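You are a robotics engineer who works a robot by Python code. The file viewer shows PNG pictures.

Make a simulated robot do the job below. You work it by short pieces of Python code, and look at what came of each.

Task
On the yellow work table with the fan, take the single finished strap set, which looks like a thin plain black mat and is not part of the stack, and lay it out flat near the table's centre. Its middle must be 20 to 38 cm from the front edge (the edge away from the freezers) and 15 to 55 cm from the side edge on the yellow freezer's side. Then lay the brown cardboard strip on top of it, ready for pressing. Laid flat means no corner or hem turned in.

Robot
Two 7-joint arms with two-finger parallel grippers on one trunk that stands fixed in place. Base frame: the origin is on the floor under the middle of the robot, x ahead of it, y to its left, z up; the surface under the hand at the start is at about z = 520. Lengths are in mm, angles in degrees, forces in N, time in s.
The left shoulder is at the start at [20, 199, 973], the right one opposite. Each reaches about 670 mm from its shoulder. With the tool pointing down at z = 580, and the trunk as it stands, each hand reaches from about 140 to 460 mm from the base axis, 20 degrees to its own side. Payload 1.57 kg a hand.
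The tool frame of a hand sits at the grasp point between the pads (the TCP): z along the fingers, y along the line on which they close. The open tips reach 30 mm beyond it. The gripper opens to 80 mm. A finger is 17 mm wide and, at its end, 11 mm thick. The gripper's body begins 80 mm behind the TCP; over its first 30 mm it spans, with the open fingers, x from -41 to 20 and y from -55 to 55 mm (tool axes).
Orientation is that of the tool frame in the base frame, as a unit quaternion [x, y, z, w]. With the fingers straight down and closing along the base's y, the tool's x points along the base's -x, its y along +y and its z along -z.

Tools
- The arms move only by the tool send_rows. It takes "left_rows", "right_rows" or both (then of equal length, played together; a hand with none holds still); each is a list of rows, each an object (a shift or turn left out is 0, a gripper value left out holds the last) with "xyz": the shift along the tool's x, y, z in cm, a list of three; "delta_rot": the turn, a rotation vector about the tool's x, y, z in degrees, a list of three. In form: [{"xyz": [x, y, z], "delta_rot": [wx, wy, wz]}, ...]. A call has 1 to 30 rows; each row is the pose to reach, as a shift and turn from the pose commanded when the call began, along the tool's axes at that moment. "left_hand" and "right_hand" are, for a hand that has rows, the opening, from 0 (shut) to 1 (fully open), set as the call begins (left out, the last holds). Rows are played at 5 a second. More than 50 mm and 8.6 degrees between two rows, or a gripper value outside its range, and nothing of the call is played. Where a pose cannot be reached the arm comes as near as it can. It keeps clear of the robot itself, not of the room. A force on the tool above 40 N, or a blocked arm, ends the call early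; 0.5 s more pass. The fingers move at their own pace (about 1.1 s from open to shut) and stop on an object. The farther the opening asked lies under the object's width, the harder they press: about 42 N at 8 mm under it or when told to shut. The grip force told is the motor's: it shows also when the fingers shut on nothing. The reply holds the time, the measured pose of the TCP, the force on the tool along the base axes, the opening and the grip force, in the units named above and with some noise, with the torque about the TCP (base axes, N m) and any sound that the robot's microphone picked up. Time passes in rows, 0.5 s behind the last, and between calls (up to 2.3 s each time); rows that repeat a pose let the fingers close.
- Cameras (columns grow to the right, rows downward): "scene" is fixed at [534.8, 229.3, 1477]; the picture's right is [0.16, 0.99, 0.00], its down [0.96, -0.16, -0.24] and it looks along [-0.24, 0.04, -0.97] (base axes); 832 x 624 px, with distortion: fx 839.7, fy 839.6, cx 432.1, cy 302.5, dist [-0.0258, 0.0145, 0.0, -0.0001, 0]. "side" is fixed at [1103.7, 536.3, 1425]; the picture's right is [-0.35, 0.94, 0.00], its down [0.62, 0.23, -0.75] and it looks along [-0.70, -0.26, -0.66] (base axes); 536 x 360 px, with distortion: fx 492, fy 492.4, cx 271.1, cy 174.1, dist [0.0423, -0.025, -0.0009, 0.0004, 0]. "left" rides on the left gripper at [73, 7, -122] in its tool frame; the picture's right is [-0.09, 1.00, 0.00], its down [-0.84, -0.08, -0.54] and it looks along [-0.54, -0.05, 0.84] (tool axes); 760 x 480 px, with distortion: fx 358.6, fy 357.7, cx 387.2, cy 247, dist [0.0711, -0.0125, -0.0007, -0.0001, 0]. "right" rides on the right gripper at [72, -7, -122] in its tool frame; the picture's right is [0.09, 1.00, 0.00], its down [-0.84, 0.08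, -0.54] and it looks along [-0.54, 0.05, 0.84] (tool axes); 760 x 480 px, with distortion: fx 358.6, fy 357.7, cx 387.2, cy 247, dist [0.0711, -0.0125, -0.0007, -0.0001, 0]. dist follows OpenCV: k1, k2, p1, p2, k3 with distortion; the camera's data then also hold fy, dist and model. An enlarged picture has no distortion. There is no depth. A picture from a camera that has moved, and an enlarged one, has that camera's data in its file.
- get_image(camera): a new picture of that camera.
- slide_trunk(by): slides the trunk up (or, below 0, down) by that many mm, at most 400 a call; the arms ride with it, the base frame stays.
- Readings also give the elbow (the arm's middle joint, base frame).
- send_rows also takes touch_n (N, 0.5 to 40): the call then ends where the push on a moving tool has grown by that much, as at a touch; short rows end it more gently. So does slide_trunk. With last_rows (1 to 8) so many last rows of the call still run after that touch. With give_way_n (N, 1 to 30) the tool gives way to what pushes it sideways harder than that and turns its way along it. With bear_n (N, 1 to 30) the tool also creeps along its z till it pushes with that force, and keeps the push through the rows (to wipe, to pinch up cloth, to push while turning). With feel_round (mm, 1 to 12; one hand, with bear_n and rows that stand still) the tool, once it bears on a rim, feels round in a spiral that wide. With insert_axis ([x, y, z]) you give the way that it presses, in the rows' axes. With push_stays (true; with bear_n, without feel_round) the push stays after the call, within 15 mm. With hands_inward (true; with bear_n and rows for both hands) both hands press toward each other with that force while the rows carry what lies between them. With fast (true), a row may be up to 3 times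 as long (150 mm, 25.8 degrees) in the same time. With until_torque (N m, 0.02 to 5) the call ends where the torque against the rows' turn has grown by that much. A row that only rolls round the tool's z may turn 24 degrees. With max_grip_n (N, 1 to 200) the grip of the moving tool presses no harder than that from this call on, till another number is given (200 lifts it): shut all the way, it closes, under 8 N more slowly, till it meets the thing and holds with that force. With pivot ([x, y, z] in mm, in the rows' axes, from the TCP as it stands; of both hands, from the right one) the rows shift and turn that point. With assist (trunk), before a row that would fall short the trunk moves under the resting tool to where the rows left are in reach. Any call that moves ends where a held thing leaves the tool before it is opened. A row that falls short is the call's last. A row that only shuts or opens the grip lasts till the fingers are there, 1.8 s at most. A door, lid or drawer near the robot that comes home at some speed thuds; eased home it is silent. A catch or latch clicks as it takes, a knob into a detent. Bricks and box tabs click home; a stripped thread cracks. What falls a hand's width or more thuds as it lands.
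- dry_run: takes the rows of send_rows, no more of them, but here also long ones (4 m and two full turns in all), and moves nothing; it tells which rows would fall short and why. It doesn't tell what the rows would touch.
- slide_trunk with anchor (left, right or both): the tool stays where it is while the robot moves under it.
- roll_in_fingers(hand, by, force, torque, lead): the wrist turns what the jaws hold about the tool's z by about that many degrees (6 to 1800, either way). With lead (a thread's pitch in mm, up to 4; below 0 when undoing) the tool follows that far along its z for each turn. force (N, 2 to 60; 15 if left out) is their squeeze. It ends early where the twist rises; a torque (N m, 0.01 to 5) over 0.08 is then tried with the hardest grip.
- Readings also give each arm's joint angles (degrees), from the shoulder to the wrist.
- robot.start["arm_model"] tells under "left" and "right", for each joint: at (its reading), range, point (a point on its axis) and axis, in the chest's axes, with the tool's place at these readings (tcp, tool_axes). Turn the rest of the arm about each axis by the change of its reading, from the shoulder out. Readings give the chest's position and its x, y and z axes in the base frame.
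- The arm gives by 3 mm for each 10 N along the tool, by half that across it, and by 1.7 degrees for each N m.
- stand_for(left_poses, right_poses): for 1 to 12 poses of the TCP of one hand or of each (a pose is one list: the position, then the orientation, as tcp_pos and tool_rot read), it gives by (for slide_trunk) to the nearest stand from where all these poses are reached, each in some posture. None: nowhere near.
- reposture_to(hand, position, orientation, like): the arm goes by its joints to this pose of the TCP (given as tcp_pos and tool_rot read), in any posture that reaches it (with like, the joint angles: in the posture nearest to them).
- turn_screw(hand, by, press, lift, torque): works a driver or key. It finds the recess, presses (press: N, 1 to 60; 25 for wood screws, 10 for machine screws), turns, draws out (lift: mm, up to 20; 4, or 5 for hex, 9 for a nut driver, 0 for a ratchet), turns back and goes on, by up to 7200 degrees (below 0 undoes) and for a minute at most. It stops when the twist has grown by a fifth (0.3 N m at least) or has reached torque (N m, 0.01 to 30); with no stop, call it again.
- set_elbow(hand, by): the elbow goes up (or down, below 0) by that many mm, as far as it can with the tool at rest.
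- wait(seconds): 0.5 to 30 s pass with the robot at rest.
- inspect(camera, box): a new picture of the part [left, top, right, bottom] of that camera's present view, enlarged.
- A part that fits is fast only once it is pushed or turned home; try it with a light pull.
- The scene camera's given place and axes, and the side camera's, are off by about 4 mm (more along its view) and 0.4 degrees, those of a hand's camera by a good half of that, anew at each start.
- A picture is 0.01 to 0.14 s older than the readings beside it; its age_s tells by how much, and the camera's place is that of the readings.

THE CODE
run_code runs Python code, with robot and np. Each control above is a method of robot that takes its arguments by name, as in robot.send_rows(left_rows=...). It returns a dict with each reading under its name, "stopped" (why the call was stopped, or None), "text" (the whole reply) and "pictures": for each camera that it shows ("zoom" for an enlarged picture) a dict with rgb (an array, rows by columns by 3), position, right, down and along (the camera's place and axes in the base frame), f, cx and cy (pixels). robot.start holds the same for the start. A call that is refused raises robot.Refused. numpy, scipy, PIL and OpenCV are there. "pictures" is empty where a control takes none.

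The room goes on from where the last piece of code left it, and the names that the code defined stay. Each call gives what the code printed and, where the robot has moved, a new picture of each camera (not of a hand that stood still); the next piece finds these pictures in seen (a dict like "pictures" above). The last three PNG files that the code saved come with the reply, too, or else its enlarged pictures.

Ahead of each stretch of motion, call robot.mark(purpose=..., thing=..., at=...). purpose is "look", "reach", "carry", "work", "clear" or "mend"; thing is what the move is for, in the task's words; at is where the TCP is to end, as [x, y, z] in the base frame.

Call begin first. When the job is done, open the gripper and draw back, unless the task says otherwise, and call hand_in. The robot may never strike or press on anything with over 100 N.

Request:
begin()

```text
The code runs in /workdir/runs/start0.
clock: 0.0
left_tcp_pos: [214.3, 311.8, 776.5]
left_tool_rot: [0.0, 1.0, 0.001, 0.0]
left_wrist_force: [-0.5, 0.3, -0.1]
left_ft_torque: [-0.01, -0.01, -0.02]
left_width: 80.1
left_grip_force: 0.0
left_joint angles: [-8.0, 77.4, 18.5, 135.0, 88.2, -106.0, 41.8]
left_elbow: [40.4, 431.1, 925.7]
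right_tcp_pos: [293.4, 31.2, 849.6]
right_tool_rot: [-0.001, 1.0, 0.0, 0.0]
right_wrist_force: [-0.8, 0.5, -0.4]
right_ft_torque: [0.02, 0.01, 0.0]
right_width: 80.1
right_grip_force: 0.0
right_joint angles: [94.5, 1.6, -74.9, 88.0, -85.8, 105.3, -92.4]
right_elbow: [258.9, -181.0, 998.1]
trunk travel left (down, up): [-348.0, 892.0]
chest position: [0.9, 0.0, 973.7]
chest axes: [[1.0, 0.0, 0.0], [0.0, 1.0, 0.0], [0.0, 0.0, 1.0]]
at 0 s; pictures: scene, right, left, side
```

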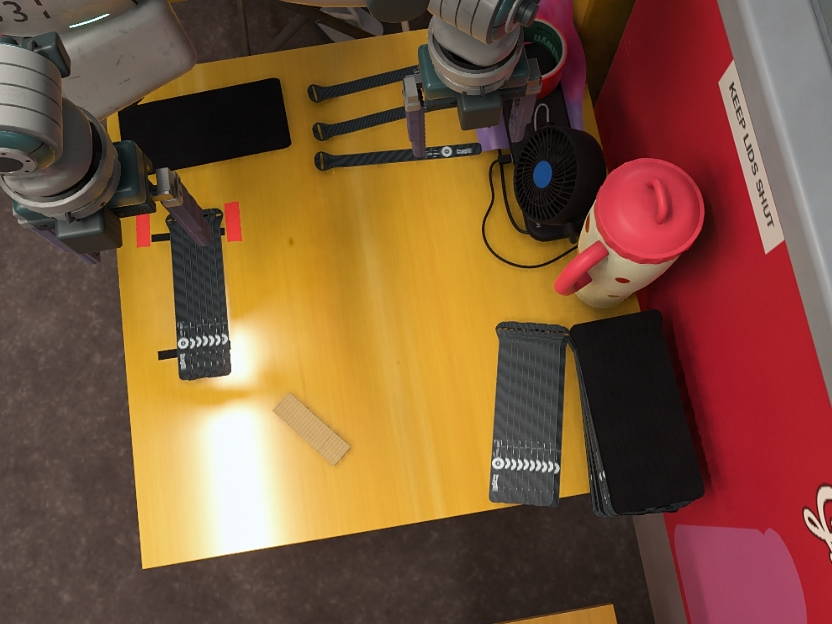

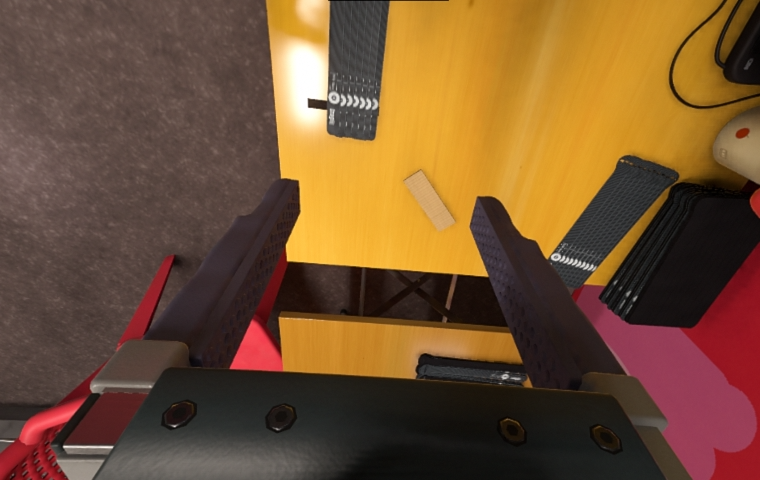

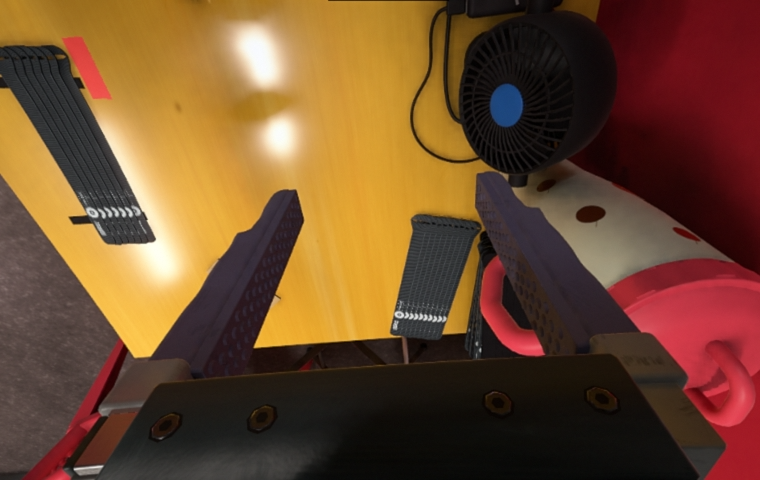

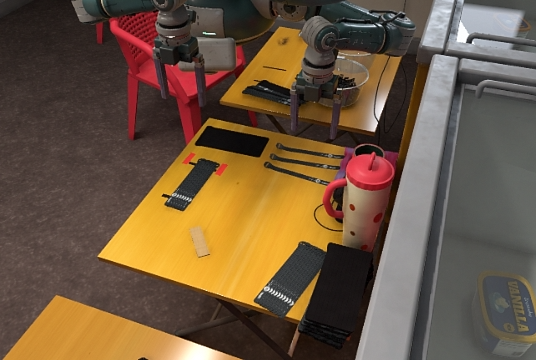

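```python
import numpy as np, cv2
from PIL import Image
S=robot.start
print(S.keys())
for k,v in S['pictures'].items():
    print(k,{a:(b if a!='rgb' else b.shape) for a,b in v.items()})
print(S['arm_model'])
z=robot.inspect(camera='scene',box=[90,40,330,220])
print(z['text'])
z2=robot.inspect(camera='scene',box=[240,360,400,480])
z3=robot.inspect(camera='side',box=[170,100,330,207])
```

```text
dict_keys(['stopped', 'text', 'clock', 'left_tcp_pos', 'left_tool_rot', 'left_wrist_force', 'left_ft_torque', 'left_width', 'left_grip_force', 'left_joint angles', 'left_elbow', 'right_tcp_pos', 'right_tool_rot', 'right_wrist_force', 'right_ft_torque', 'right_width', 'right_grip_force', 'right_joint angles', 'right_elbow', 'trunk travel left (down, up)', 'chest position', 'chest axes', 'pictures', 'arm_model'])
scene {'position': array([ 534.8,  229.3, 1477. ]), 'right': array([0.1605, 0.987 , 0.    ]), 'down': array([ 0.9573, -0.1556, -0.2436]), 'along': array([-0.2404,  0.0391, -0.9699]), 'f': 839.7, 'cx': 432.1, 'cy': 302.5, 'fy': 839.6, 'dist': array([-0.0258,  0.0145,  0.    , -0.0001,  0.    ]), 'model': 'radial', 'age_s': 0.023, 'rgb': (624, 832, 3)}
right {'position': array([218.4,  23.3, 969.7]), 'right': array([-9.250e-02,  9.957e-01, -2.000e-04]), 'down': array([0.8361, 0.0778, 0.5429]), 'along': array([ 0.5406,  0.0501, -0.8397]), 'f': 358.6, 'cx': 387.2, 'cy': 247.0, 'fy': 357.7, 'dist': array([ 0.0711, -0.0125, -0.0007, -0.0001,  0.    ]), 'model': 'radial', 'age_s': 0.025, 'rgb': (480, 760, 3)}
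left {'position': array([142. , 318.6, 897.2]), 'right': array([ 0.092 ,  0.9957, -0.001 ]), 'down': array([ 0.8373, -0.0768,  0.5414]), 'along': array([ 0.539 , -0.0506, -0.8408]), 'f': 358.6, 'cx': 387.2, 'cy': 247.0, 'fy': 357.7, 'dist': array([ 0.0711, -0.0125, -0.0007, -0.0001,  0.    ]), 'model': 'radial', 'age_s': 0.038, 'rgb': (480, 760, 3)}
side {'position': array([1103.7,  536.3, 1425. ]), 'right': array([-0.3477,  0.9376,  0.    ]), 'down': array([ 0.6181,  0.2292, -0.752 ]), 'along': array([-0.705 , -0.2614, -0.6592]), 'f': 492.0, 'cx': 271.1, 'cy': 174.1, 'fy': 492.4, 'dist': array([ 0.0423, -0.025 , -0.0009,  0.0004,  0.    ]), 'model': 'radial', 'age_s': 0.023, 'rgb': (360, 536, 3)}
{'left': {'at': [-8.03, 77.39, 18.49, 135.01, 88.22, -106.02, 41.84], 'range': [[-66.0, 170.0], [-23.0, 147.0], [-147.0, 147.0], [2.0, 144.0], [-164.0, 164.0], [-115.0, 115.0], [-172.0, 172.0]], 'point': [[20.0, 137.8, 0.0], [20.0, 198.9, 0.0], [17.8, 269.0, -15.5], [38.4, 434.2, -47.1], [106.7, 408.2, -28.4], [214.2, 312.0, 13.0], [214.2, 312.0, -42.0]], 'axis': [[0.0, -1.0, 0.0], [0.9902, 0.0, -0.1396], [0.0305, -0.9759, 0.2161], [0.1848, -0.207, -0.9607], [-0.7161, 0.6412, -0.2759], [-0.6671, -0.745, -0.0001], [0.0, -0.0001, 1.0]], 'slides': [False, False, False, False, False, False, False], 'tcp': [214.2, 312.0, -197.0], 'tool_axes': [[-1.0, 0.0001, 0.0], [0.0001, 1.0, 0.0001], [0.0, 0.0001, -1.0]]}, 'right': {'at': [94.54, 1.57, -74.91, 87.99, -85.84, 105.33, -92.42], 'range': [[-66.0, 170.0], [-23.0, 147.0], [-147.0, 147.0], [2.0, 144.0], [-164.0, 164.0], [-115.0, 115.0], [-172.0, 172.0]], 'point': [[20.0, -137.8, 0.0], [20.0, -198.9, 0.0], [91.5, -200.9, 5.7], [258.5, -180.2, 25.8], [287.5, -113.7, 46.3], [293.6, 31.0, 86.0], [293.6, 30.9, 31.0]], 'axis': [[0.0, -1.0, 0.0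], [0.0791, 0.0, -0.9969], [0.9965, -0.0274, 0.0791], [-0.0835, -0.2603, 0.9619], [0.0406, 0.9636, 0.2643], [-0.9991, 0.0421, 0.0001], [-0.0001, -0.0001, -1.0]], 'slides': [False, False, False, False, False, False, False], 'tcp': [293.5, 30.9, -124.0], 'tool_axes': [[-1.0, -0.0002, 0.0001], [-0.0002, 1.0, -0.0001], [-0.0001, -0.0001, -1.0]]}}
3.44 times; it has an f, cx and cy of its own
at 0 s; pictures: 002_zoom.png, 003_zoom.png, 004_zoom.png
```

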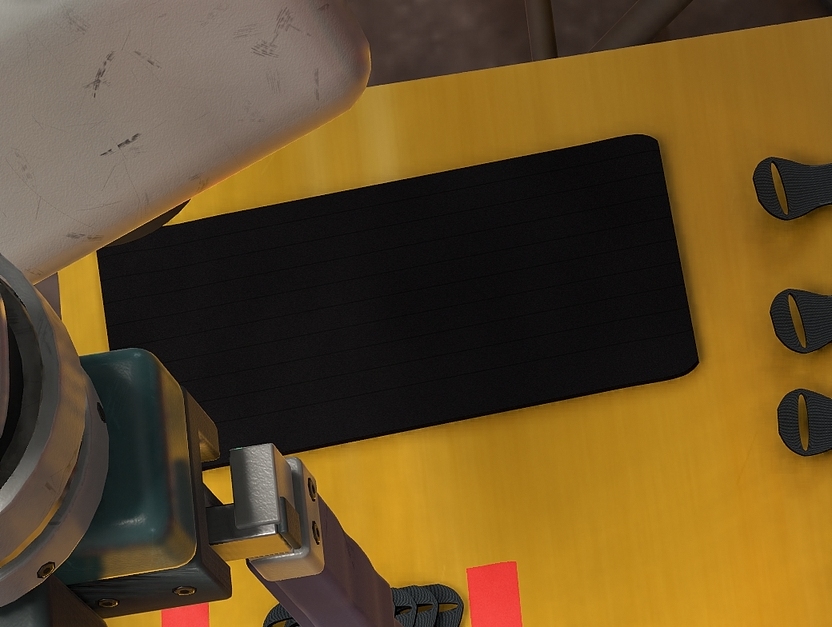

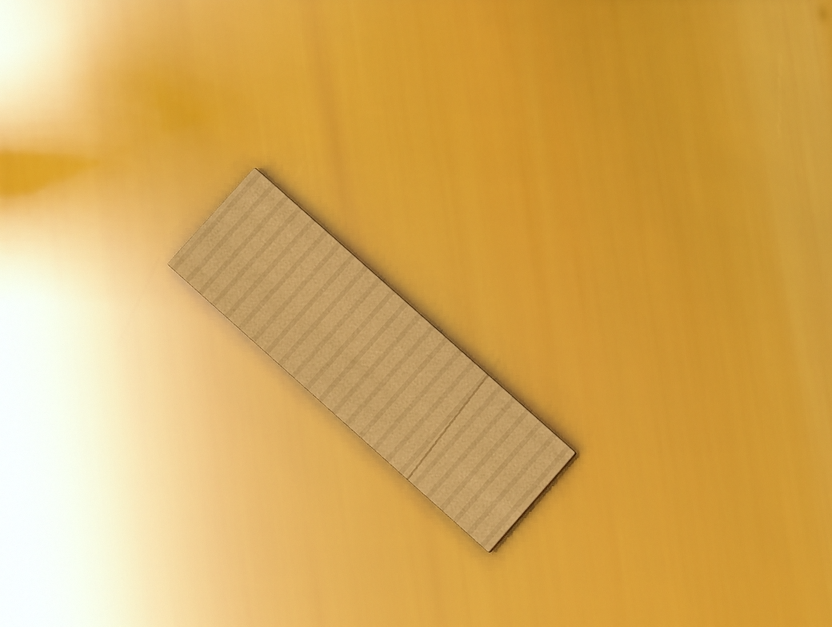

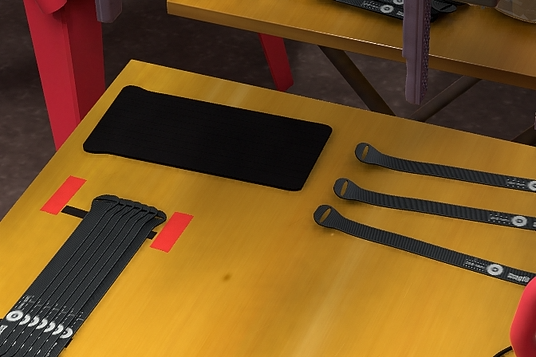

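```python
def ray(p,uv):
    K=np.array([[p['f'],0,p['cx']],[0,p.get('fy',p['f']),p['cy']],[0,0,1.]])
    d=p.get('dist',None)
    if d is None: d=np.zeros(5)
    n=cv2.undistortPoints(np.array([[uv]],float),K,np.array(d,float))[0,0]
    v=n[0]*np.array(p['right'])+n[1]*np.array(p['down'])+np.array(p['along'])
    return np.array(p['position'],float),v/np.linalg.norm(v)
def onz(p,uv,z=520):
    o,v=ray(p,uv); return o+v*(z-o[2])/v[2]
def proj(p,X):
    d=np.array(X,float)-p['position']
    c=np.array([d@p['right'],d@p['down'],d@p['along']])
    K=np.array([[p['f'],0,p['cx']],[0,p.get('fy',p['f']),p['cy']],[0,0,1.]])
    dd=p.get('dist',None)
    if dd is None: dd=np.zeros(5)
    return cv2.projectPoints(c[None],np.zeros(3),np.zeros(3),K,np.array(dd,float))[0][0,0]
def tri(obs):
    A=np.zeros((3,3));b=np.zeros(3)
    for p,uv in obs:
        o,v=ray(p,uv);M=np.eye(3)-np.outer(v,v);A+=M;b+=M@o
    X=np.linalg.solve(A,b)
    res=[np.linalg.norm(np.cross(X-ray(p,uv)[0],ray(p,uv)[1])) for p,uv in obs]
    return X,res
np.set_printoptions(precision=1,suppress=True)
P=S['pictures']
sc=P['scene'];sd=P['side'];rc=P['right'];lc=P['left']
print('corner',tri([(sc,(142.5,569)),(sd,(97.5,257)),(rc,(287,261))]))
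for n,uv in dict(c1=(142.5,569),left_edge=(118,250),far_edge=(590,493),near_edge=(200,64),near2=(425,30),back=(600,130)).items(): print(n,onz(sc,uv))
for n,uv in dict(c1=(97.5,257),c2=(209,118),).items(): print(n,onz(sd,uv))
zm=z['pictures']['zoom'];zc=z2['pictures']['zoom'];zs=z3['pictures']['zoom']
print({a:b for a,b in zm.items() if a!='rgb'})
for uv in [(657,131),(701,373),(97,243),(210,468)]: print('mat',onz(zm,uv))
for uv in [(334,127),(299,193),(80,151),(125,84),(131,60)]: print('mat side',onz(zs,uv))
for uv in [(256,168),(575,453),(490,551),(168,264)]: print('card',onz(zc,uv,523))
z4=robot.inspect(camera='side',box=[160,210,240,270])
z5=robot.inspect(camera='right',box=[380,155,480,245])
z6=robot.inspect(camera='side',box=[186,115,276,165])
```

```text
corner (array([547.2, -98.4, 517.7]), [np.float64(6.025203430999937), np.float64(4.115890654484636), np.float64(2.0864135750489625)])
c1 [543.3 -92.8 520. ]
left_edge [173.2 -93.1 520. ]
far_edge [541.8 406.4 520. ]
near_edge [-58.1  27.  520. ]
near2 [-59.7 316.7 520. ]
back [113.1 509.1 520. ]
c1 [ 551.3 -100.   520. ]
c2 [ -50.3 -103.7  520. ]
{'position': array([ 534.8,  229.3, 1477. ]), 'right': array([0.2, 1. , 0. ]), 'down': array([ 1. , -0.2, -0.2]), 'along': array([-0.2,  0. , -1. ]), 'f': 2887.9, 'cx': 1183.2, 'cy': 909.5, 'age_s': 0.023}
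mat [-23.7 124.7 520. ]
mat [ 74.2 129.1 520. ]
mat [-11.6 -81.  520. ]
mat [ 82.5 -47.5 520. ]
mat side [-18.4 116.1 520. ]
mat side [ 80.8 120.7 520. ]
mat side [ 93.7 -84.3 520. ]
mat side [-12.8 -91.5 520. ]
mat side [ -50.3 -103.4  520. ]
card [376.2  89.6 523. ]
card [448.9 150.4 523. ]
card [466.6 129.5 523. ]
card [394.1  68.1 523. ]
at 0 s; pictures: 005_zoom.png, 006_zoom.png, 007_zoom.png
```

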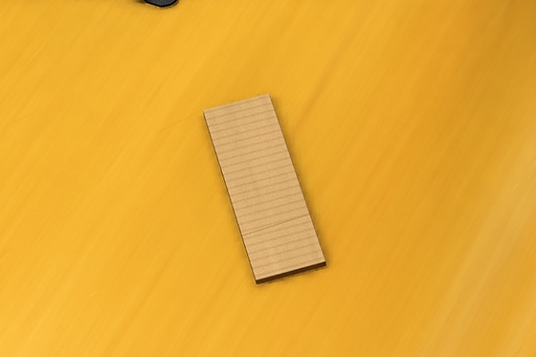

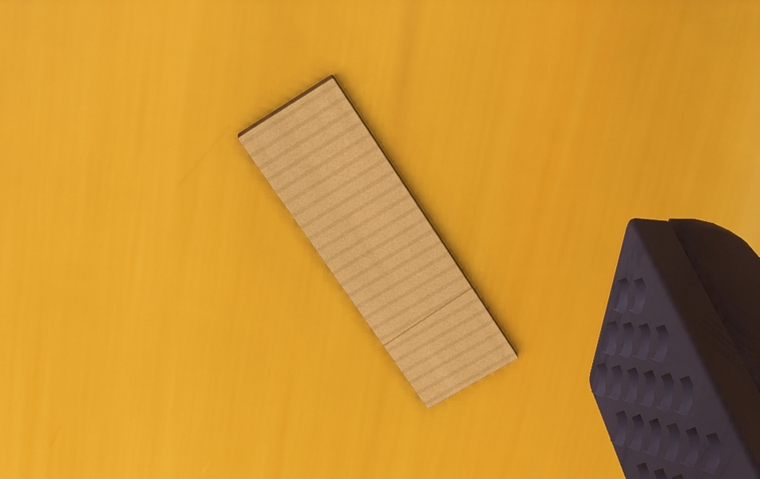

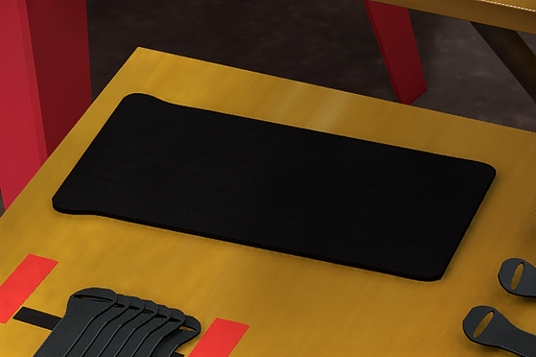

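```python
a=robot.inspect(camera='side',box=[100,0,340,160])
b=robot.inspect(camera='side',box=[330,0,536,200])
c=robot.inspect(camera='scene',box=[0,0,300,225])
```

```text
at 0 s; pictures: 008_zoom.png, 009_zoom.png, 010_zoom.png
```

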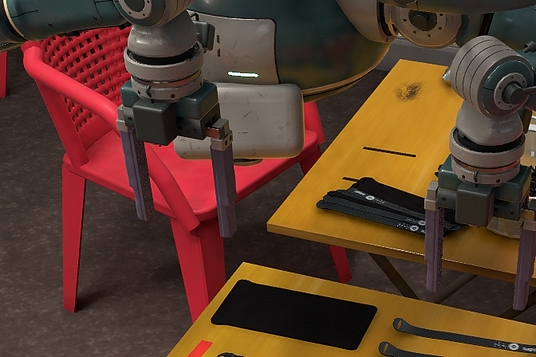

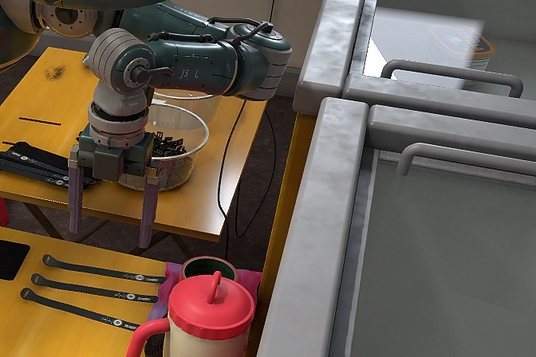

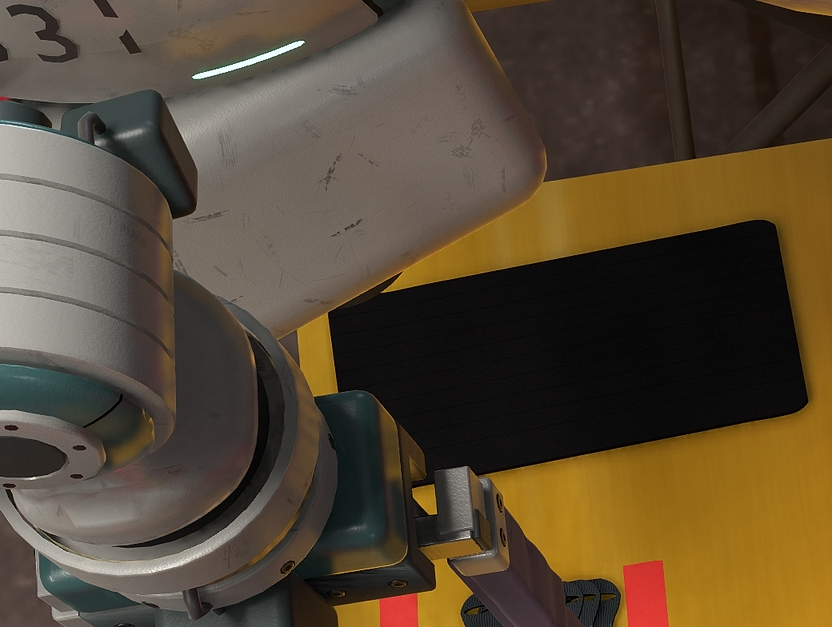

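```python
from scipy.spatial.transform import Rotation as Rot
za=a['pictures']['zoom'];zb=b['pictures']['zoom'];zc3=c['pictures']['zoom']
print('box corner',tri([(zc3,(540,185)),(za,(300,153))]))
print('led',tri([(zc3,(303,43)),(za,(255,75))]))
print('cup top',tri([(sc,(660,200)),(sd,(373,158))]))
print('freezer edge',tri([(sc,(712,0)),(zb,(322,100))]))
z6p=z6['pictures']['zoom']
print('matc',tri([(zm,(650,136)),(z6p,(492,166))]),tri([(zm,(695,370)),(z6p,(438,277))]))
z4p=z4['pictures']['zoom'];z5p=z5['pictures']['zoom']
for u1,u2,u3 in [((256,168),(269,94),(333,77)),((575,453),(326,261),(517,357)),((490,551),(256,279),(428,407)),((168,264),(203,111),(239,137))]:
    print('card',tri([(zc,u1),(z4p,u2),(z5p,u3)]), onz(z5p,u3,524))
def Rdown(yaw,tilt=0,tiltdir=0):
    # yaw about base z ; then tilt so fingers point toward tiltdir azimuth
    R0=Rot.from_quat([0,1,0,0])
    R=Rot.from_euler('z',yaw,degrees=True)*R0
    d=np.array([np.cos(np.radians(tiltdir)),np.sin(np.radians(tiltdir)),0])
    ax=np.cross([0,0,-1],d)
    return Rot.from_rotvec(ax*np.radians(tilt))*R
def sf(l=None,r=None):
    kw={}
    if l: kw['left_poses']=[list(map(float,p))+list(map(float,R.as_quat())) for p,R in l]
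    if r: kw['right_poses']=[list(map(float,p))+list(map(float,R.as_quat())) for p,R in r]
    try:
        return robot.stand_for(**kw)['text']
    except robot.Refused as e: return 'refused '+str(e)
for yaw in [0,-90,90,180]:
    print(yaw,'L',sf(l=[([33,100,550],Rdown(yaw))]))
    print(yaw,'R',sf(r=[([38,-60,550],Rdown(yaw))]))
```

```text
box corner (array([135.9,  85.8, 830.4]), [np.float64(2.293479705239836), np.float64(2.29347970523987)])
led (array([133.7,  40.7, 912. ]), [np.float64(4.846780676351956), np.float64(4.84678067635201)])
cup top (array([308.3, 463.9, 793.8]), [np.float64(2.9423856344170303), np.float64(2.9423856344168904)])
freezer edge (array([206.6, 506.2, 961. ]), [np.float64(26.005986436431414), np.float64(26.00598643643144)])
matc (array([-17. , 118.1, 523.8]), [np.float64(5.100438383774698), np.float64(5.100438383774711)]) (array([ 76.6, 124.1, 523.7]), [np.float64(4.041368706561616), np.float64(4.041368706561526)])
card (array([380.4,  84.6, 523.6]), [np.float64(6.612612446380993), np.float64(3.9291449677819252), np.float64(2.7245987141352486)]) [382.2  82.5 524. ]
card (array([452.9, 145. , 523.3]), [np.float64(6.705218404183783), np.float64(3.414008048268538), np.float64(3.3155554352009977)]) [454.6 142.3 524. ]
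card (array([470.5, 123.9, 523.4]), [np.float64(6.848310859155157), np.float64(3.8991641055235426), np.float64(2.9698687136711257)]) [472.  121.4 524. ]
card (array([398.2,  63.2, 523.4]), [np.float64(6.390919065179507), np.float64(4.0890529803017195), np.float64(2.3634942890390955)]) [399.7  61.5 524. ]
0 L by: 0.0
0 R by: 0.0
-90 L by: 0.0
-90 R by: 0.0
90 L by: 0.0
90 R by: 0.0
180 L by: 0.0
180 R by: 0.0
at 0 s; pictures: scene, side
```

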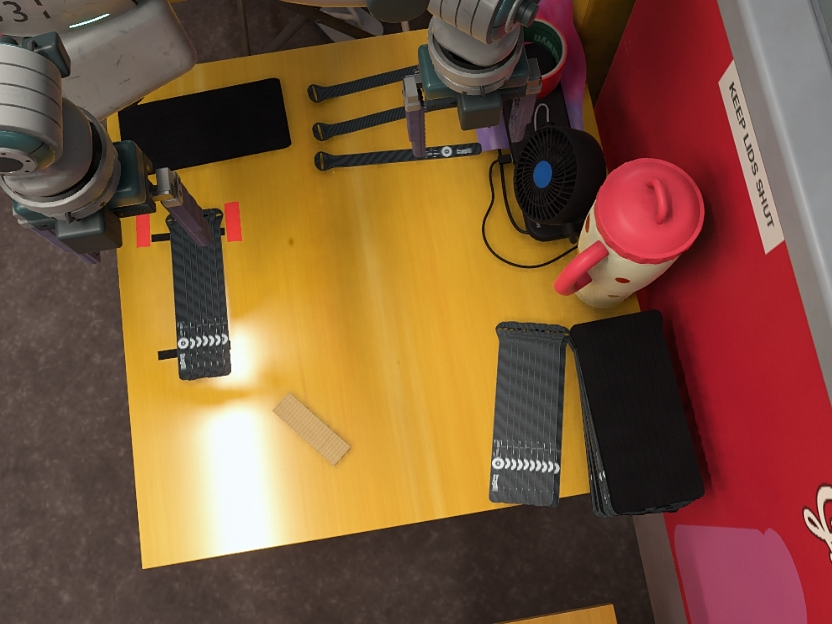

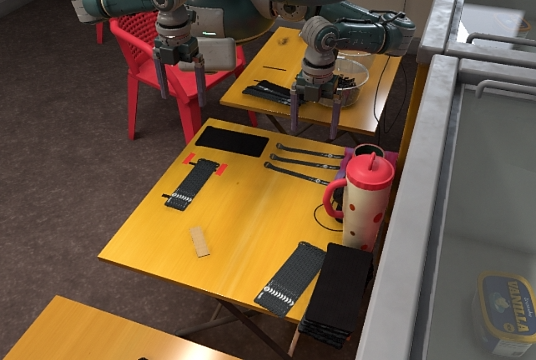

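```python
for zz in [550,570,590,610,650,700,730]:
    print(zz,sf(l=[([30,85,zz],Rdown(2.7))]))
print('card',sf(l=[([426,103,550],Rdown(40))]), sf(l=[([426,103,590],Rdown(40))]))
# freezer rim line from two planes
def plane(p,u1,u2):
    o,v1=ray(p,u1);_,v2=ray(p,u2);n=np.cross(v1,v2);n/=np.linalg.norm(n);return n,n@o
n1,d1=plane(sc,(714,10),(828,355));n2,d2=plane(sd,(431,60),(353,355))
for x in [150,300,500]:
    print('rim',np.linalg.solve(np.array([n1,n2,[1,0,0]]),[d1,d2,x]))
for n,uv in dict(s1=(307,93),s2=(312,131),s3=(314,160),s3b=(322,171),s3end=(481,155),fx1=(223,210),fx2=(231,375),tape=(241,240),cable=(482,230),cable2=(500,260),set2=(497,323),set2b=(489,500)).items(): print(n,onz(sc,uv))
state={'left':(np.array(S['left_tcp_pos']),Rot.from_quat(S['left_tool_rot'])),'right':(np.array(S['right_tcp_pos']),Rot.from_quat(S['right_tool_rot']))}
def mkrows(poses,start):
    p0,R0=start
    return [{'xyz':[float(v) for v in R0.inv().apply(np.array(p)-p0)/10],'delta_rot':[float(v) for v in np.degrees((R0.inv()*R).as_rotvec())]} for p,R in poses]
def bez(pts,n,ease=True):
    pts=[np.array(p,float) for p in pts]
    def ev(t):
        q=pts
        while len(q)>1: q=[q[i]*(1-t)+q[i+1]*t for i in range(len(q)-1)]
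        return q[0]
    T=np.linspace(0,1,400);C=np.array([ev(t) for t in T]);L=np.r_[0,np.cumsum(np.linalg.norm(np.diff(C,axis=0),axis=1))]
    s=np.arange(1,n+1)/n
    if ease: s=0.5-0.5*np.cos(np.pi*s)
    return [ev(np.interp(si*L[-1],L,T)) for si in s],s
def path(pts,R0,R1,n,ease=True):
    Q,s=bez(pts,n,ease);rv=(R1*R0.inv()).as_rotvec()
    return [(q,Rot.from_rotvec(rv*si)*R0) for q,si in zip(Q,s)]
p0,R0=state['left']
ap=path([p0,[200,230,610],[120,160,575],[30,85,572]],R0,Rdown(2.7),16)
print(robot.dry_run(left_rows=mkrows(ap,state['left']))['text'])
```

```text
550 by: 0.0
570 by: 0.0
590 by: 0.0
610 by: 100.0
650 by: 100.0
700 by: 200.0
730 by: 200.0
card by: -200.0 by: -200.0
rim [150.  523.  865.8]
rim [300.  523.3 878.8]
rim [500.  523.7 896.1]
s1 [  4.5 156.3 520. ]
s2 [ 57.1 156.  520. ]
s3 [ 96.1 153.6 520. ]
s3b [112.1 161.5 520. ]
s3end [122.5 357.3 520. ]
fx1 [143.   36.5 520. ]
fx2 [345.4  25.4 520. ]
tape [184.5  54.1 520. ]
cable [218.6 341.5 520. ]
cable2 [259.1 356.  520. ]
set2 [334.1 338.7 520. ]
set2b [531.1 294.  520. ]
every row is in reach
at 0 s; pictures: scene, side
```

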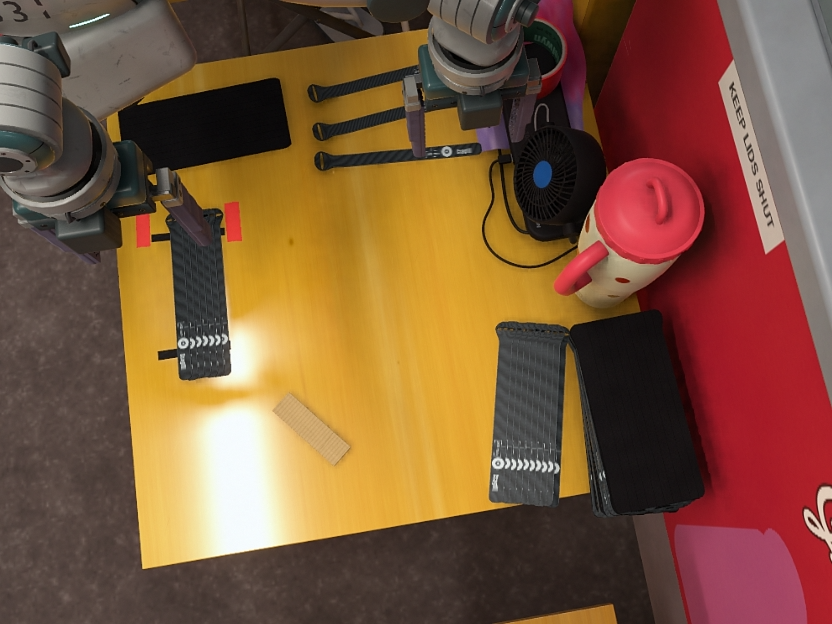

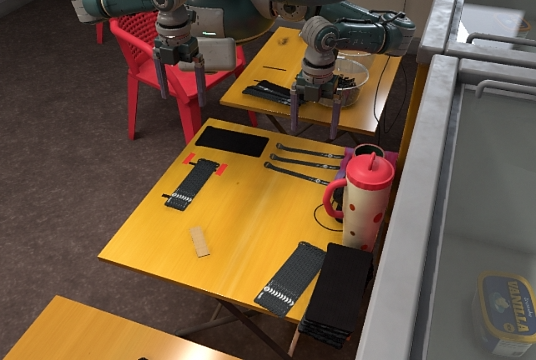

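```python
def go(poses,hand=None,side='left',**kw):
    args={side+'_rows':mkrows(poses,state[side])}
    if hand is not None: args[side+'_hand']=hand
    r=robot.send_rows(**args,**kw)
    if r['stopped'] or 'bear_n' in kw or 'touch_n' in kw or 'short' in r['text']:
        state[side]=(np.array(r[side+'_tcp_pos']),Rot.from_quat(r[side+'_tool_rot']))
    else:
        state[side]=(np.array(poses[-1][0],float),poses[-1][1])
    print('\n'.join(l for l in r['text'].split('\n') if not l.startswith('right_' if side=='left' else 'left_') and not l.startswith('chest axes')))
    return r
robot.mark(purpose='reach',thing='finished strap set (black mat)',at=[30,85,553])
r=go(ap,hand=0.625)
```

```text
clock: 1.3
left_tcp_pos: [211.8, 300.3, 755.3]
left_tool_rot: [0.0, 1.0, 0.001, 0.0]
left_wrist_force: [0.2, 0.5, 0.7]
left_ft_torque: [0.02, -0.03, -0.02]
left_width: 49.8
left_grip_force: 0.1
left_joint angles: [-13.5, 81.0, 15.4, 137.3, 85.3, -97.5, 44.7]
left_elbow: [35.7, 436.5, 939.6]
left joints allow a turn about the tool's z of: [210.0, -130.0]
trunk travel left (down, up): [-349.0, 891.0]
chest position: [0.9, 0.0, 973.6]
stops so far: 1
stopped in row 5 (right hand): the arm was blocked (arm near the robot's body); the commanded pose is now the measured one
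at 1 s; pictures: scene, left, side
```

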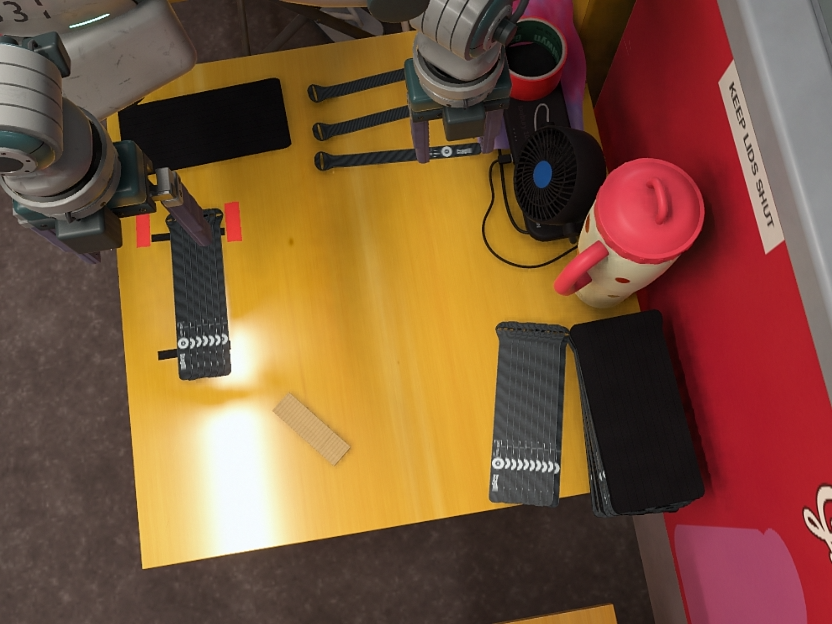

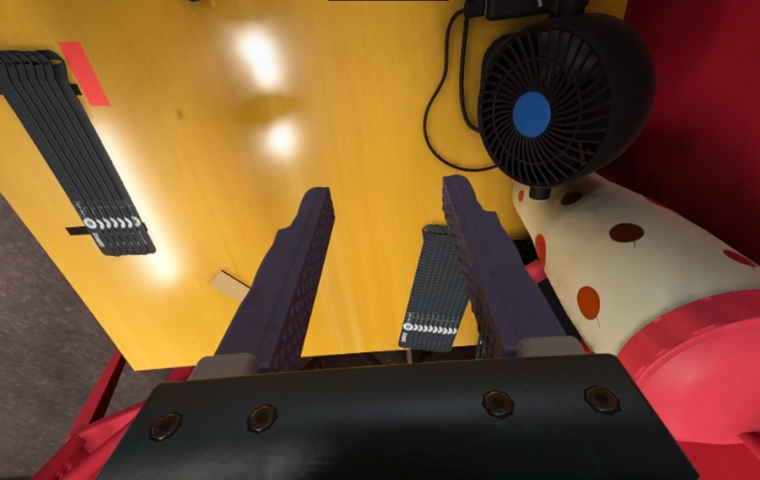

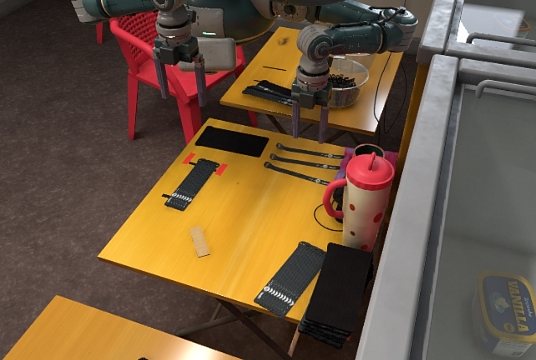

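```python
print(r['text'])
```

```text
clock: 1.3
left_tcp_pos: [211.8, 300.3, 755.3]
left_tool_rot: [0.0, 1.0, 0.001, 0.0]
left_wrist_force: [0.2, 0.5, 0.7]
left_ft_torque: [0.02, -0.03, -0.02]
left_width: 49.8
left_grip_force: 0.1
left_joint angles: [-13.5, 81.0, 15.4, 137.3, 85.3, -97.5, 44.7]
left_elbow: [35.7, 436.5, 939.6]
right_tcp_pos: [293.4, 31.3, 849.6]
right_tool_rot: [-0.001, 1.0, 0.0, 0.0]
right_wrist_force: [0.6, -0.2, -0.1]
right_ft_torque: [-0.02, -0.01, 0.03]
right_width: 80.1
right_grip_force: 0.0
right_joint angles: [94.6, 1.6, -74.9, 88.0, -85.8, 105.3, -92.4]
right_elbow: [260.7, -183.6, 999.3]
left joints allow a turn about the tool's z of: [210.0, -130.0]
trunk travel left (down, up): [-349.0, 891.0]
chest position: [0.9, 0.0, 973.6]
chest axes: [[1.0, 0.0, 0.0], [0.0, 1.0, 0.0], [0.0, 0.0, 1.0]]
stops so far: 1
stopped in row 5 (right hand): the arm was blocked (arm near the robot's body); the commanded pose is now the measured one
at 1 s; pictures: none, as the robot has not moved
```

```python
state['right']=(np.array(r['right_tcp_pos']),Rot.from_quat(r['right_tool_rot']))
print('chair leg',onz(rc,(175,258),0),'chair seat',onz(rc,(265,330),430),'chair back',onz(rc,(50,415),750))
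pr,Rr=state['right'];p0,R0=state['left']
ap=path([p0,[205,230,610],[120,160,575],[30,85,572]],R0,Rdown(2.7),20)
apr=path([pr,[310,-80,835],[270,-200,810]],Rr,Rdown(0),20)
print(robot.dry_run(left_rows=mkrows(ap,state['left']),right_rows=mkrows(apr,state['right']))['text'])
```

```text
chair leg [ 948.2 -593.7   -0. ] chair seat [ 794.9 -178.7  430. ] chair back [ 583.8 -270.8  750. ]
right hand would fall short: row 15, 16, 17, 18, 19, 20 (row 15: the arm would meet the robot's body; short by 12.0 mm and 0.0 degrees; the last pose is in reach with the trunk moved by 50.0 mm; with assist the robot looks for a place from which the rows are in reach)
at 1 s; pictures: scene, side
```

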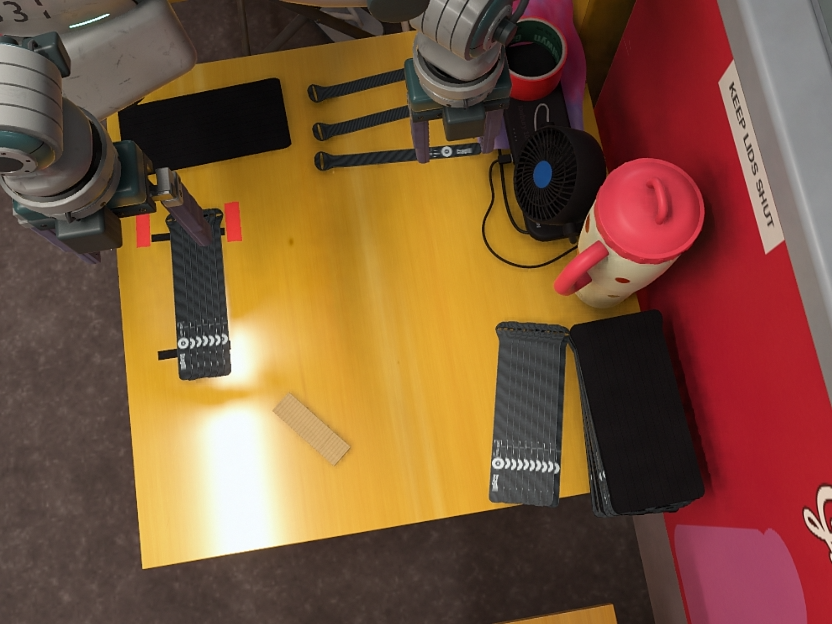

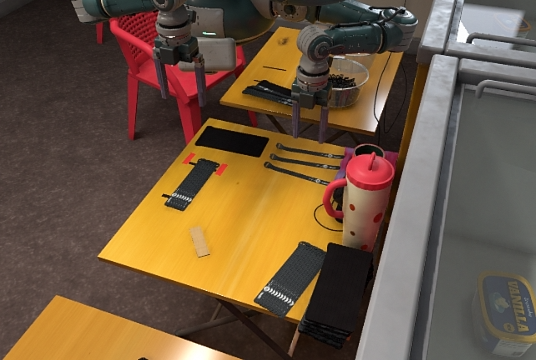

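```python
def dr(l=None,rr=None):
    kw={}
    if l: kw['left_rows']=mkrows(l,state['left'])
    if rr: kw['right_rows']=mkrows(rr,state['right'])
    return robot.dry_run(**kw)['text']
for tgt in [[340,-150,800],[330,-120,790],[320,-160,770],[350,-100,820]]:
    apr=path([pr,(pr+tgt)/2+[15,0,0],tgt],Rr,Rdown(0),20)
    print(tgt,dr(ap,apr))
for tilt in [0,8,15]:
    print(tilt,dr(path([p0,[330,200,650],[426,103,552]],R0,Rdown(40,tilt,40),12)))
```

```text
[340, -150, 800] every row is in reach
[330, -120, 790] every row is in reach
[320, -160, 770] every row is in reach
[350, -100, 820] every row is in reach
0 left hand would fall short: row 12 (row 12: the arm is stretched; short by 6.0 mm and 1.0 degrees; the last pose is in reach with the trunk moved by -150.0 mm; with assist the robot looks for a place from which the rows are in reach)
8 every row is in reach
15 every row is in reach
at 1 s; pictures: scene, side
```

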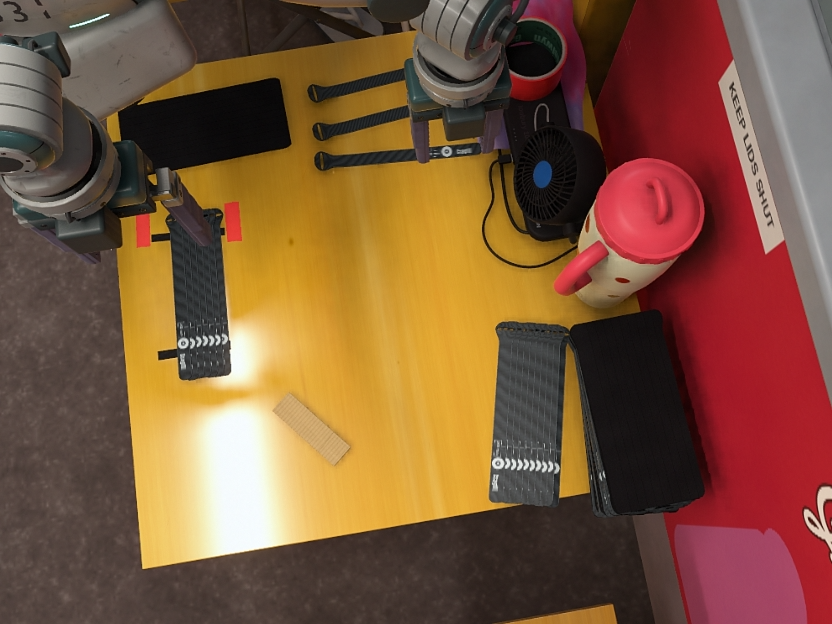

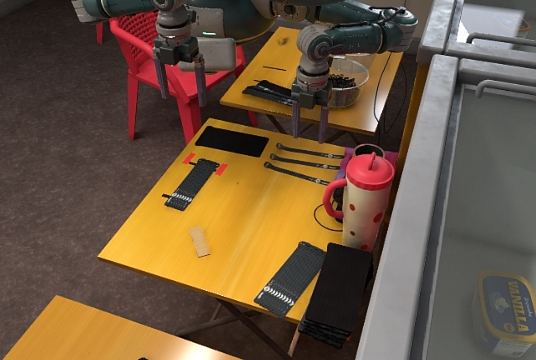

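```python
tgt=np.array([330,-130,790.])
apr=path([pr,(pr+tgt)/2+[15,0,0],tgt],Rr,Rdown(0),20)
robot.mark(purpose='reach',thing='finished strap set (black mat)',at=[30,85,553])
r=robot.send_rows(left_rows=mkrows(ap,state['left']),right_rows=mkrows(apr,state['right']))
print(r['text'])
for s_,pp in (('left',ap),('right',apr)):
    state[s_]=(np.array(r[s_+'_tcp_pos']),Rot.from_quat(r[s_+'_tool_rot'])) if r['stopped'] else (np.array(pp[-1][0]),pp[-1][1])
```

```text
clock: 2.8
left_tcp_pos: [208.8, 284.8, 723.2]
left_tool_rot: [-0.001, 1.0, 0.001, 0.0]
left_wrist_force: [0.1, -0.3, 0.2]
left_ft_torque: [-0.01, -0.01, -0.01]
left_width: 49.8
left_grip_force: 0.0
left_joint angles: [-2.2, 81.2, -4.7, 138.9, 79.0, -92.1, 48.9]
left_elbow: [45.4, 434.6, 932.7]
right_tcp_pos: [297.8, 16.4, 842.0]
right_tool_rot: [-0.001, 1.0, -0.001, -0.001]
right_wrist_force: [0.9, 0.4, 0.6]
right_ft_torque: [-0.02, 0.02, -0.02]
right_width: 80.1
right_grip_force: 0.0
right_joint angles: [94.9, 5.2, -76.7, 90.5, -84.8, 103.7, -93.5]
right_elbow: [257.2, -198.6, 999.7]
left joints allow a turn about the tool's z of: [220.0, -130.0]
right joints allow a turn about the tool's z of: [0.0, -70.0]
the right forearm leant on something, up to 33 N
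trunk travel left (down, up): [-346.0, 894.0]
chest position: [0.8, 0.2, 971.2]
chest axes: [[1.0, 0.0, 0.0], [0.0, 1.0, -0.0002], [0.0, 0.0002, 1.0]]
hardest press of base, trunk or arm so far: 32 N
stops so far: 2
stopped in row 6 (right hand): the arm was blocked (forearm on the robot's body); the commanded pose is now the measured one
at 3 s; hardest press of base, trunk or arm so far: 32 N; pictures: scene, right, left, side
```

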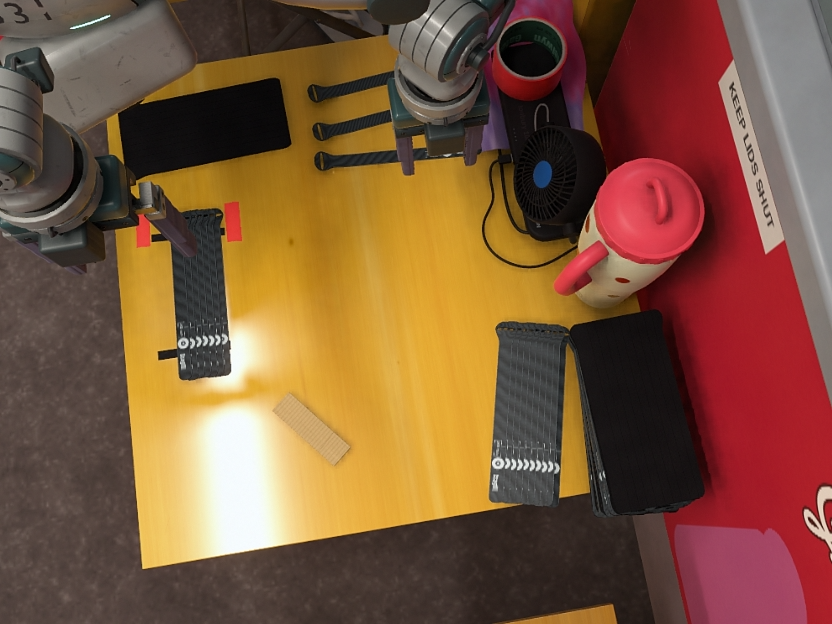

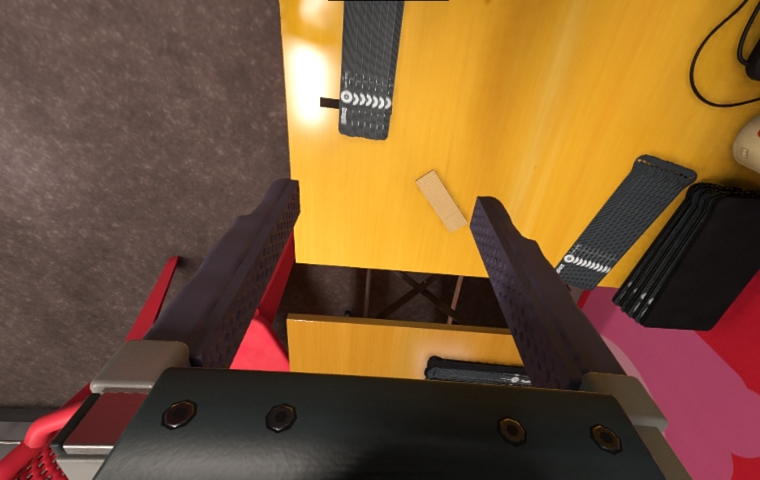

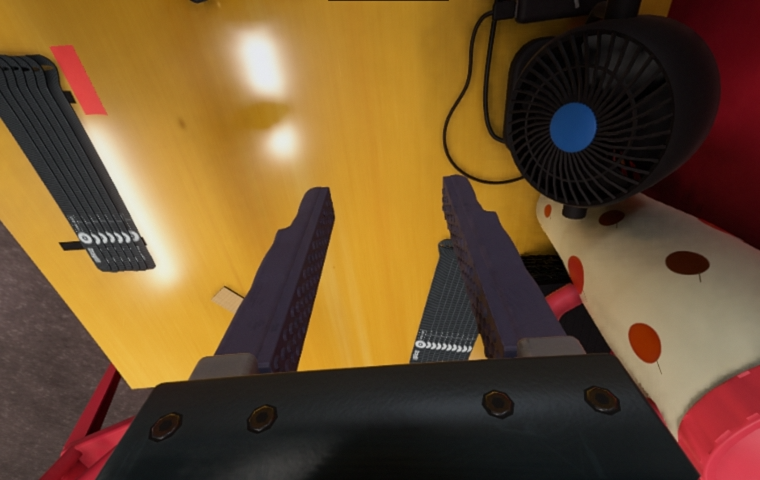

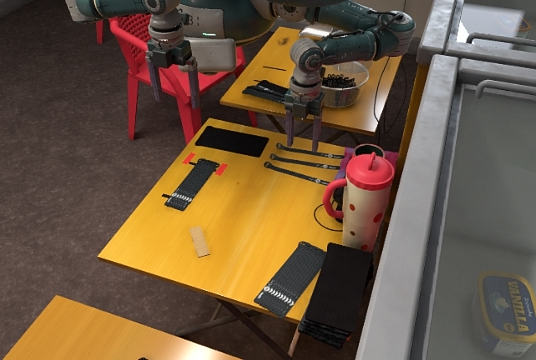

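```python
a=robot.inspect(camera='side',box=[270,0,430,107])
b=robot.inspect(camera='side',box=[70,0,230,107])
c=robot.inspect(camera='scene',box=[0,30,200,180])
```

```text
at 3 s; hardest press of base, trunk or arm so far: 32 N; pictures: 045_zoom.png, 046_zoom.png, 047_zoom.png
```

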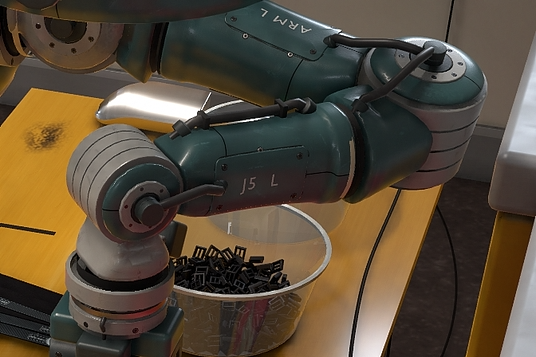

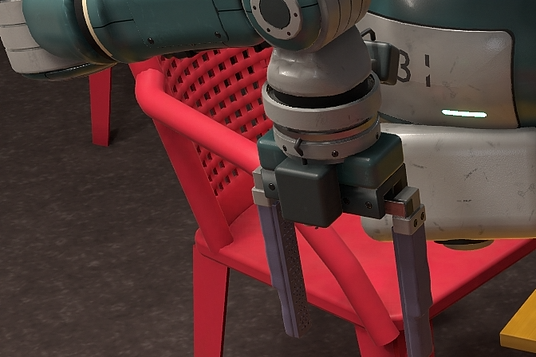

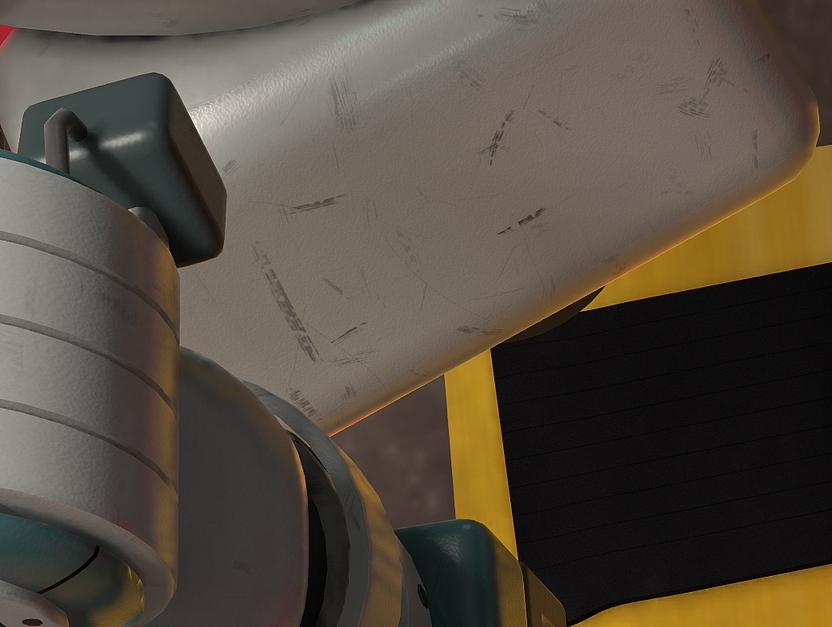

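```python
a=robot.inspect(camera='side',box=[170,0,370,90])
b=robot.inspect(camera='scene',box=[290,0,490,100])
c=robot.inspect(camera='side',box=[250,0,360,50])
```

```text
at 3 s; hardest press of base, trunk or arm so far: 32 N; pictures: 048_zoom.png, 049_zoom.png, 050_zoom.png
```

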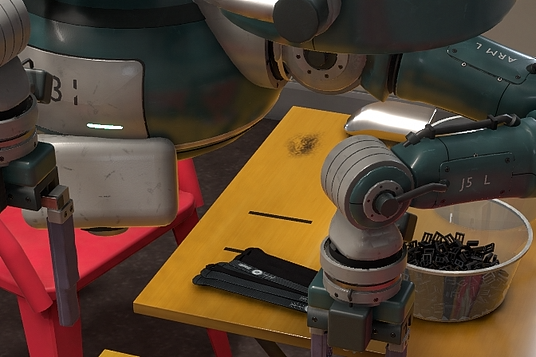

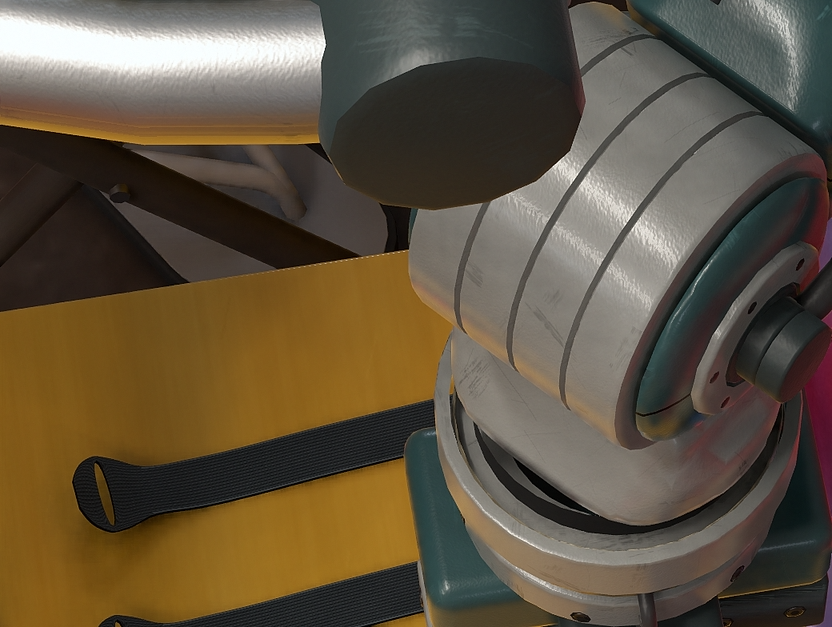

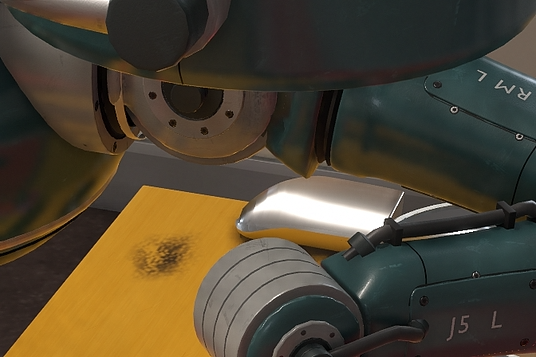

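```python
pb=b['pictures']['zoom'];pc=c['pictures']['zoom']
print(tri([(pb,(452,132)),(pc,(150,25))]))
now=robot.get_image(camera='side')['pictures']['side'];nsc=robot.get_image(camera='scene')['pictures']['scene']
im=np.vstack([sd['rgb'][:70,60:440],now['rgb'][:70,60:440]])
im=cv2.resize(im,None,fx=3.5,fy=3.5,interpolation=cv2.INTER_CUBIC)
Image.fromarray((255*(im/255.)**0.6).astype(np.uint8)).save('cmp.png')
im=np.vstack([sc['rgb'][:100,100:560],nsc['rgb'][:100,100:560]])
im=cv2.resize(im,None,fx=2.5,fy=2.5,interpolation=cv2.INTER_CUBIC)
Image.fromarray((255*(im/255.)**0.6).astype(np.uint8)).save('cmp2.png')
for n,X in dict(lsh=[20,199,971],rsh=[20,-199,971],chest=[0,0,971],rwrist=[298,16,1052],relbow=[257,-199,1000],lelbow=[45,435,933],lwrist=[209,285,933]).items(): print(n,proj(sd,X),proj(sc,X))
```

```text
(array([ 278.5,  251.2, 1087.5]), [np.float64(2.5628397710138837), np.float64(2.5628397710138953)])
lsh [297.1  -0.4] [ 279.2 -193. ]
rsh [147.6 -22.6] [-269.9 -118.2]
chest [222.7 -14.7] [   7.  -178.2]
rwrist [162.8  -1.8] [-17.7 139.7]
relbow [87.7  0.9] [-324.7  167.9]
lelbow [394.4  35.1] [ 590.8 -167.4]
lwrist [307.6  57.7] [435.8  43.5]
at 3 s; hardest press of base, trunk or arm so far: 32 N; pictures: cmp.png, cmp2.png
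```

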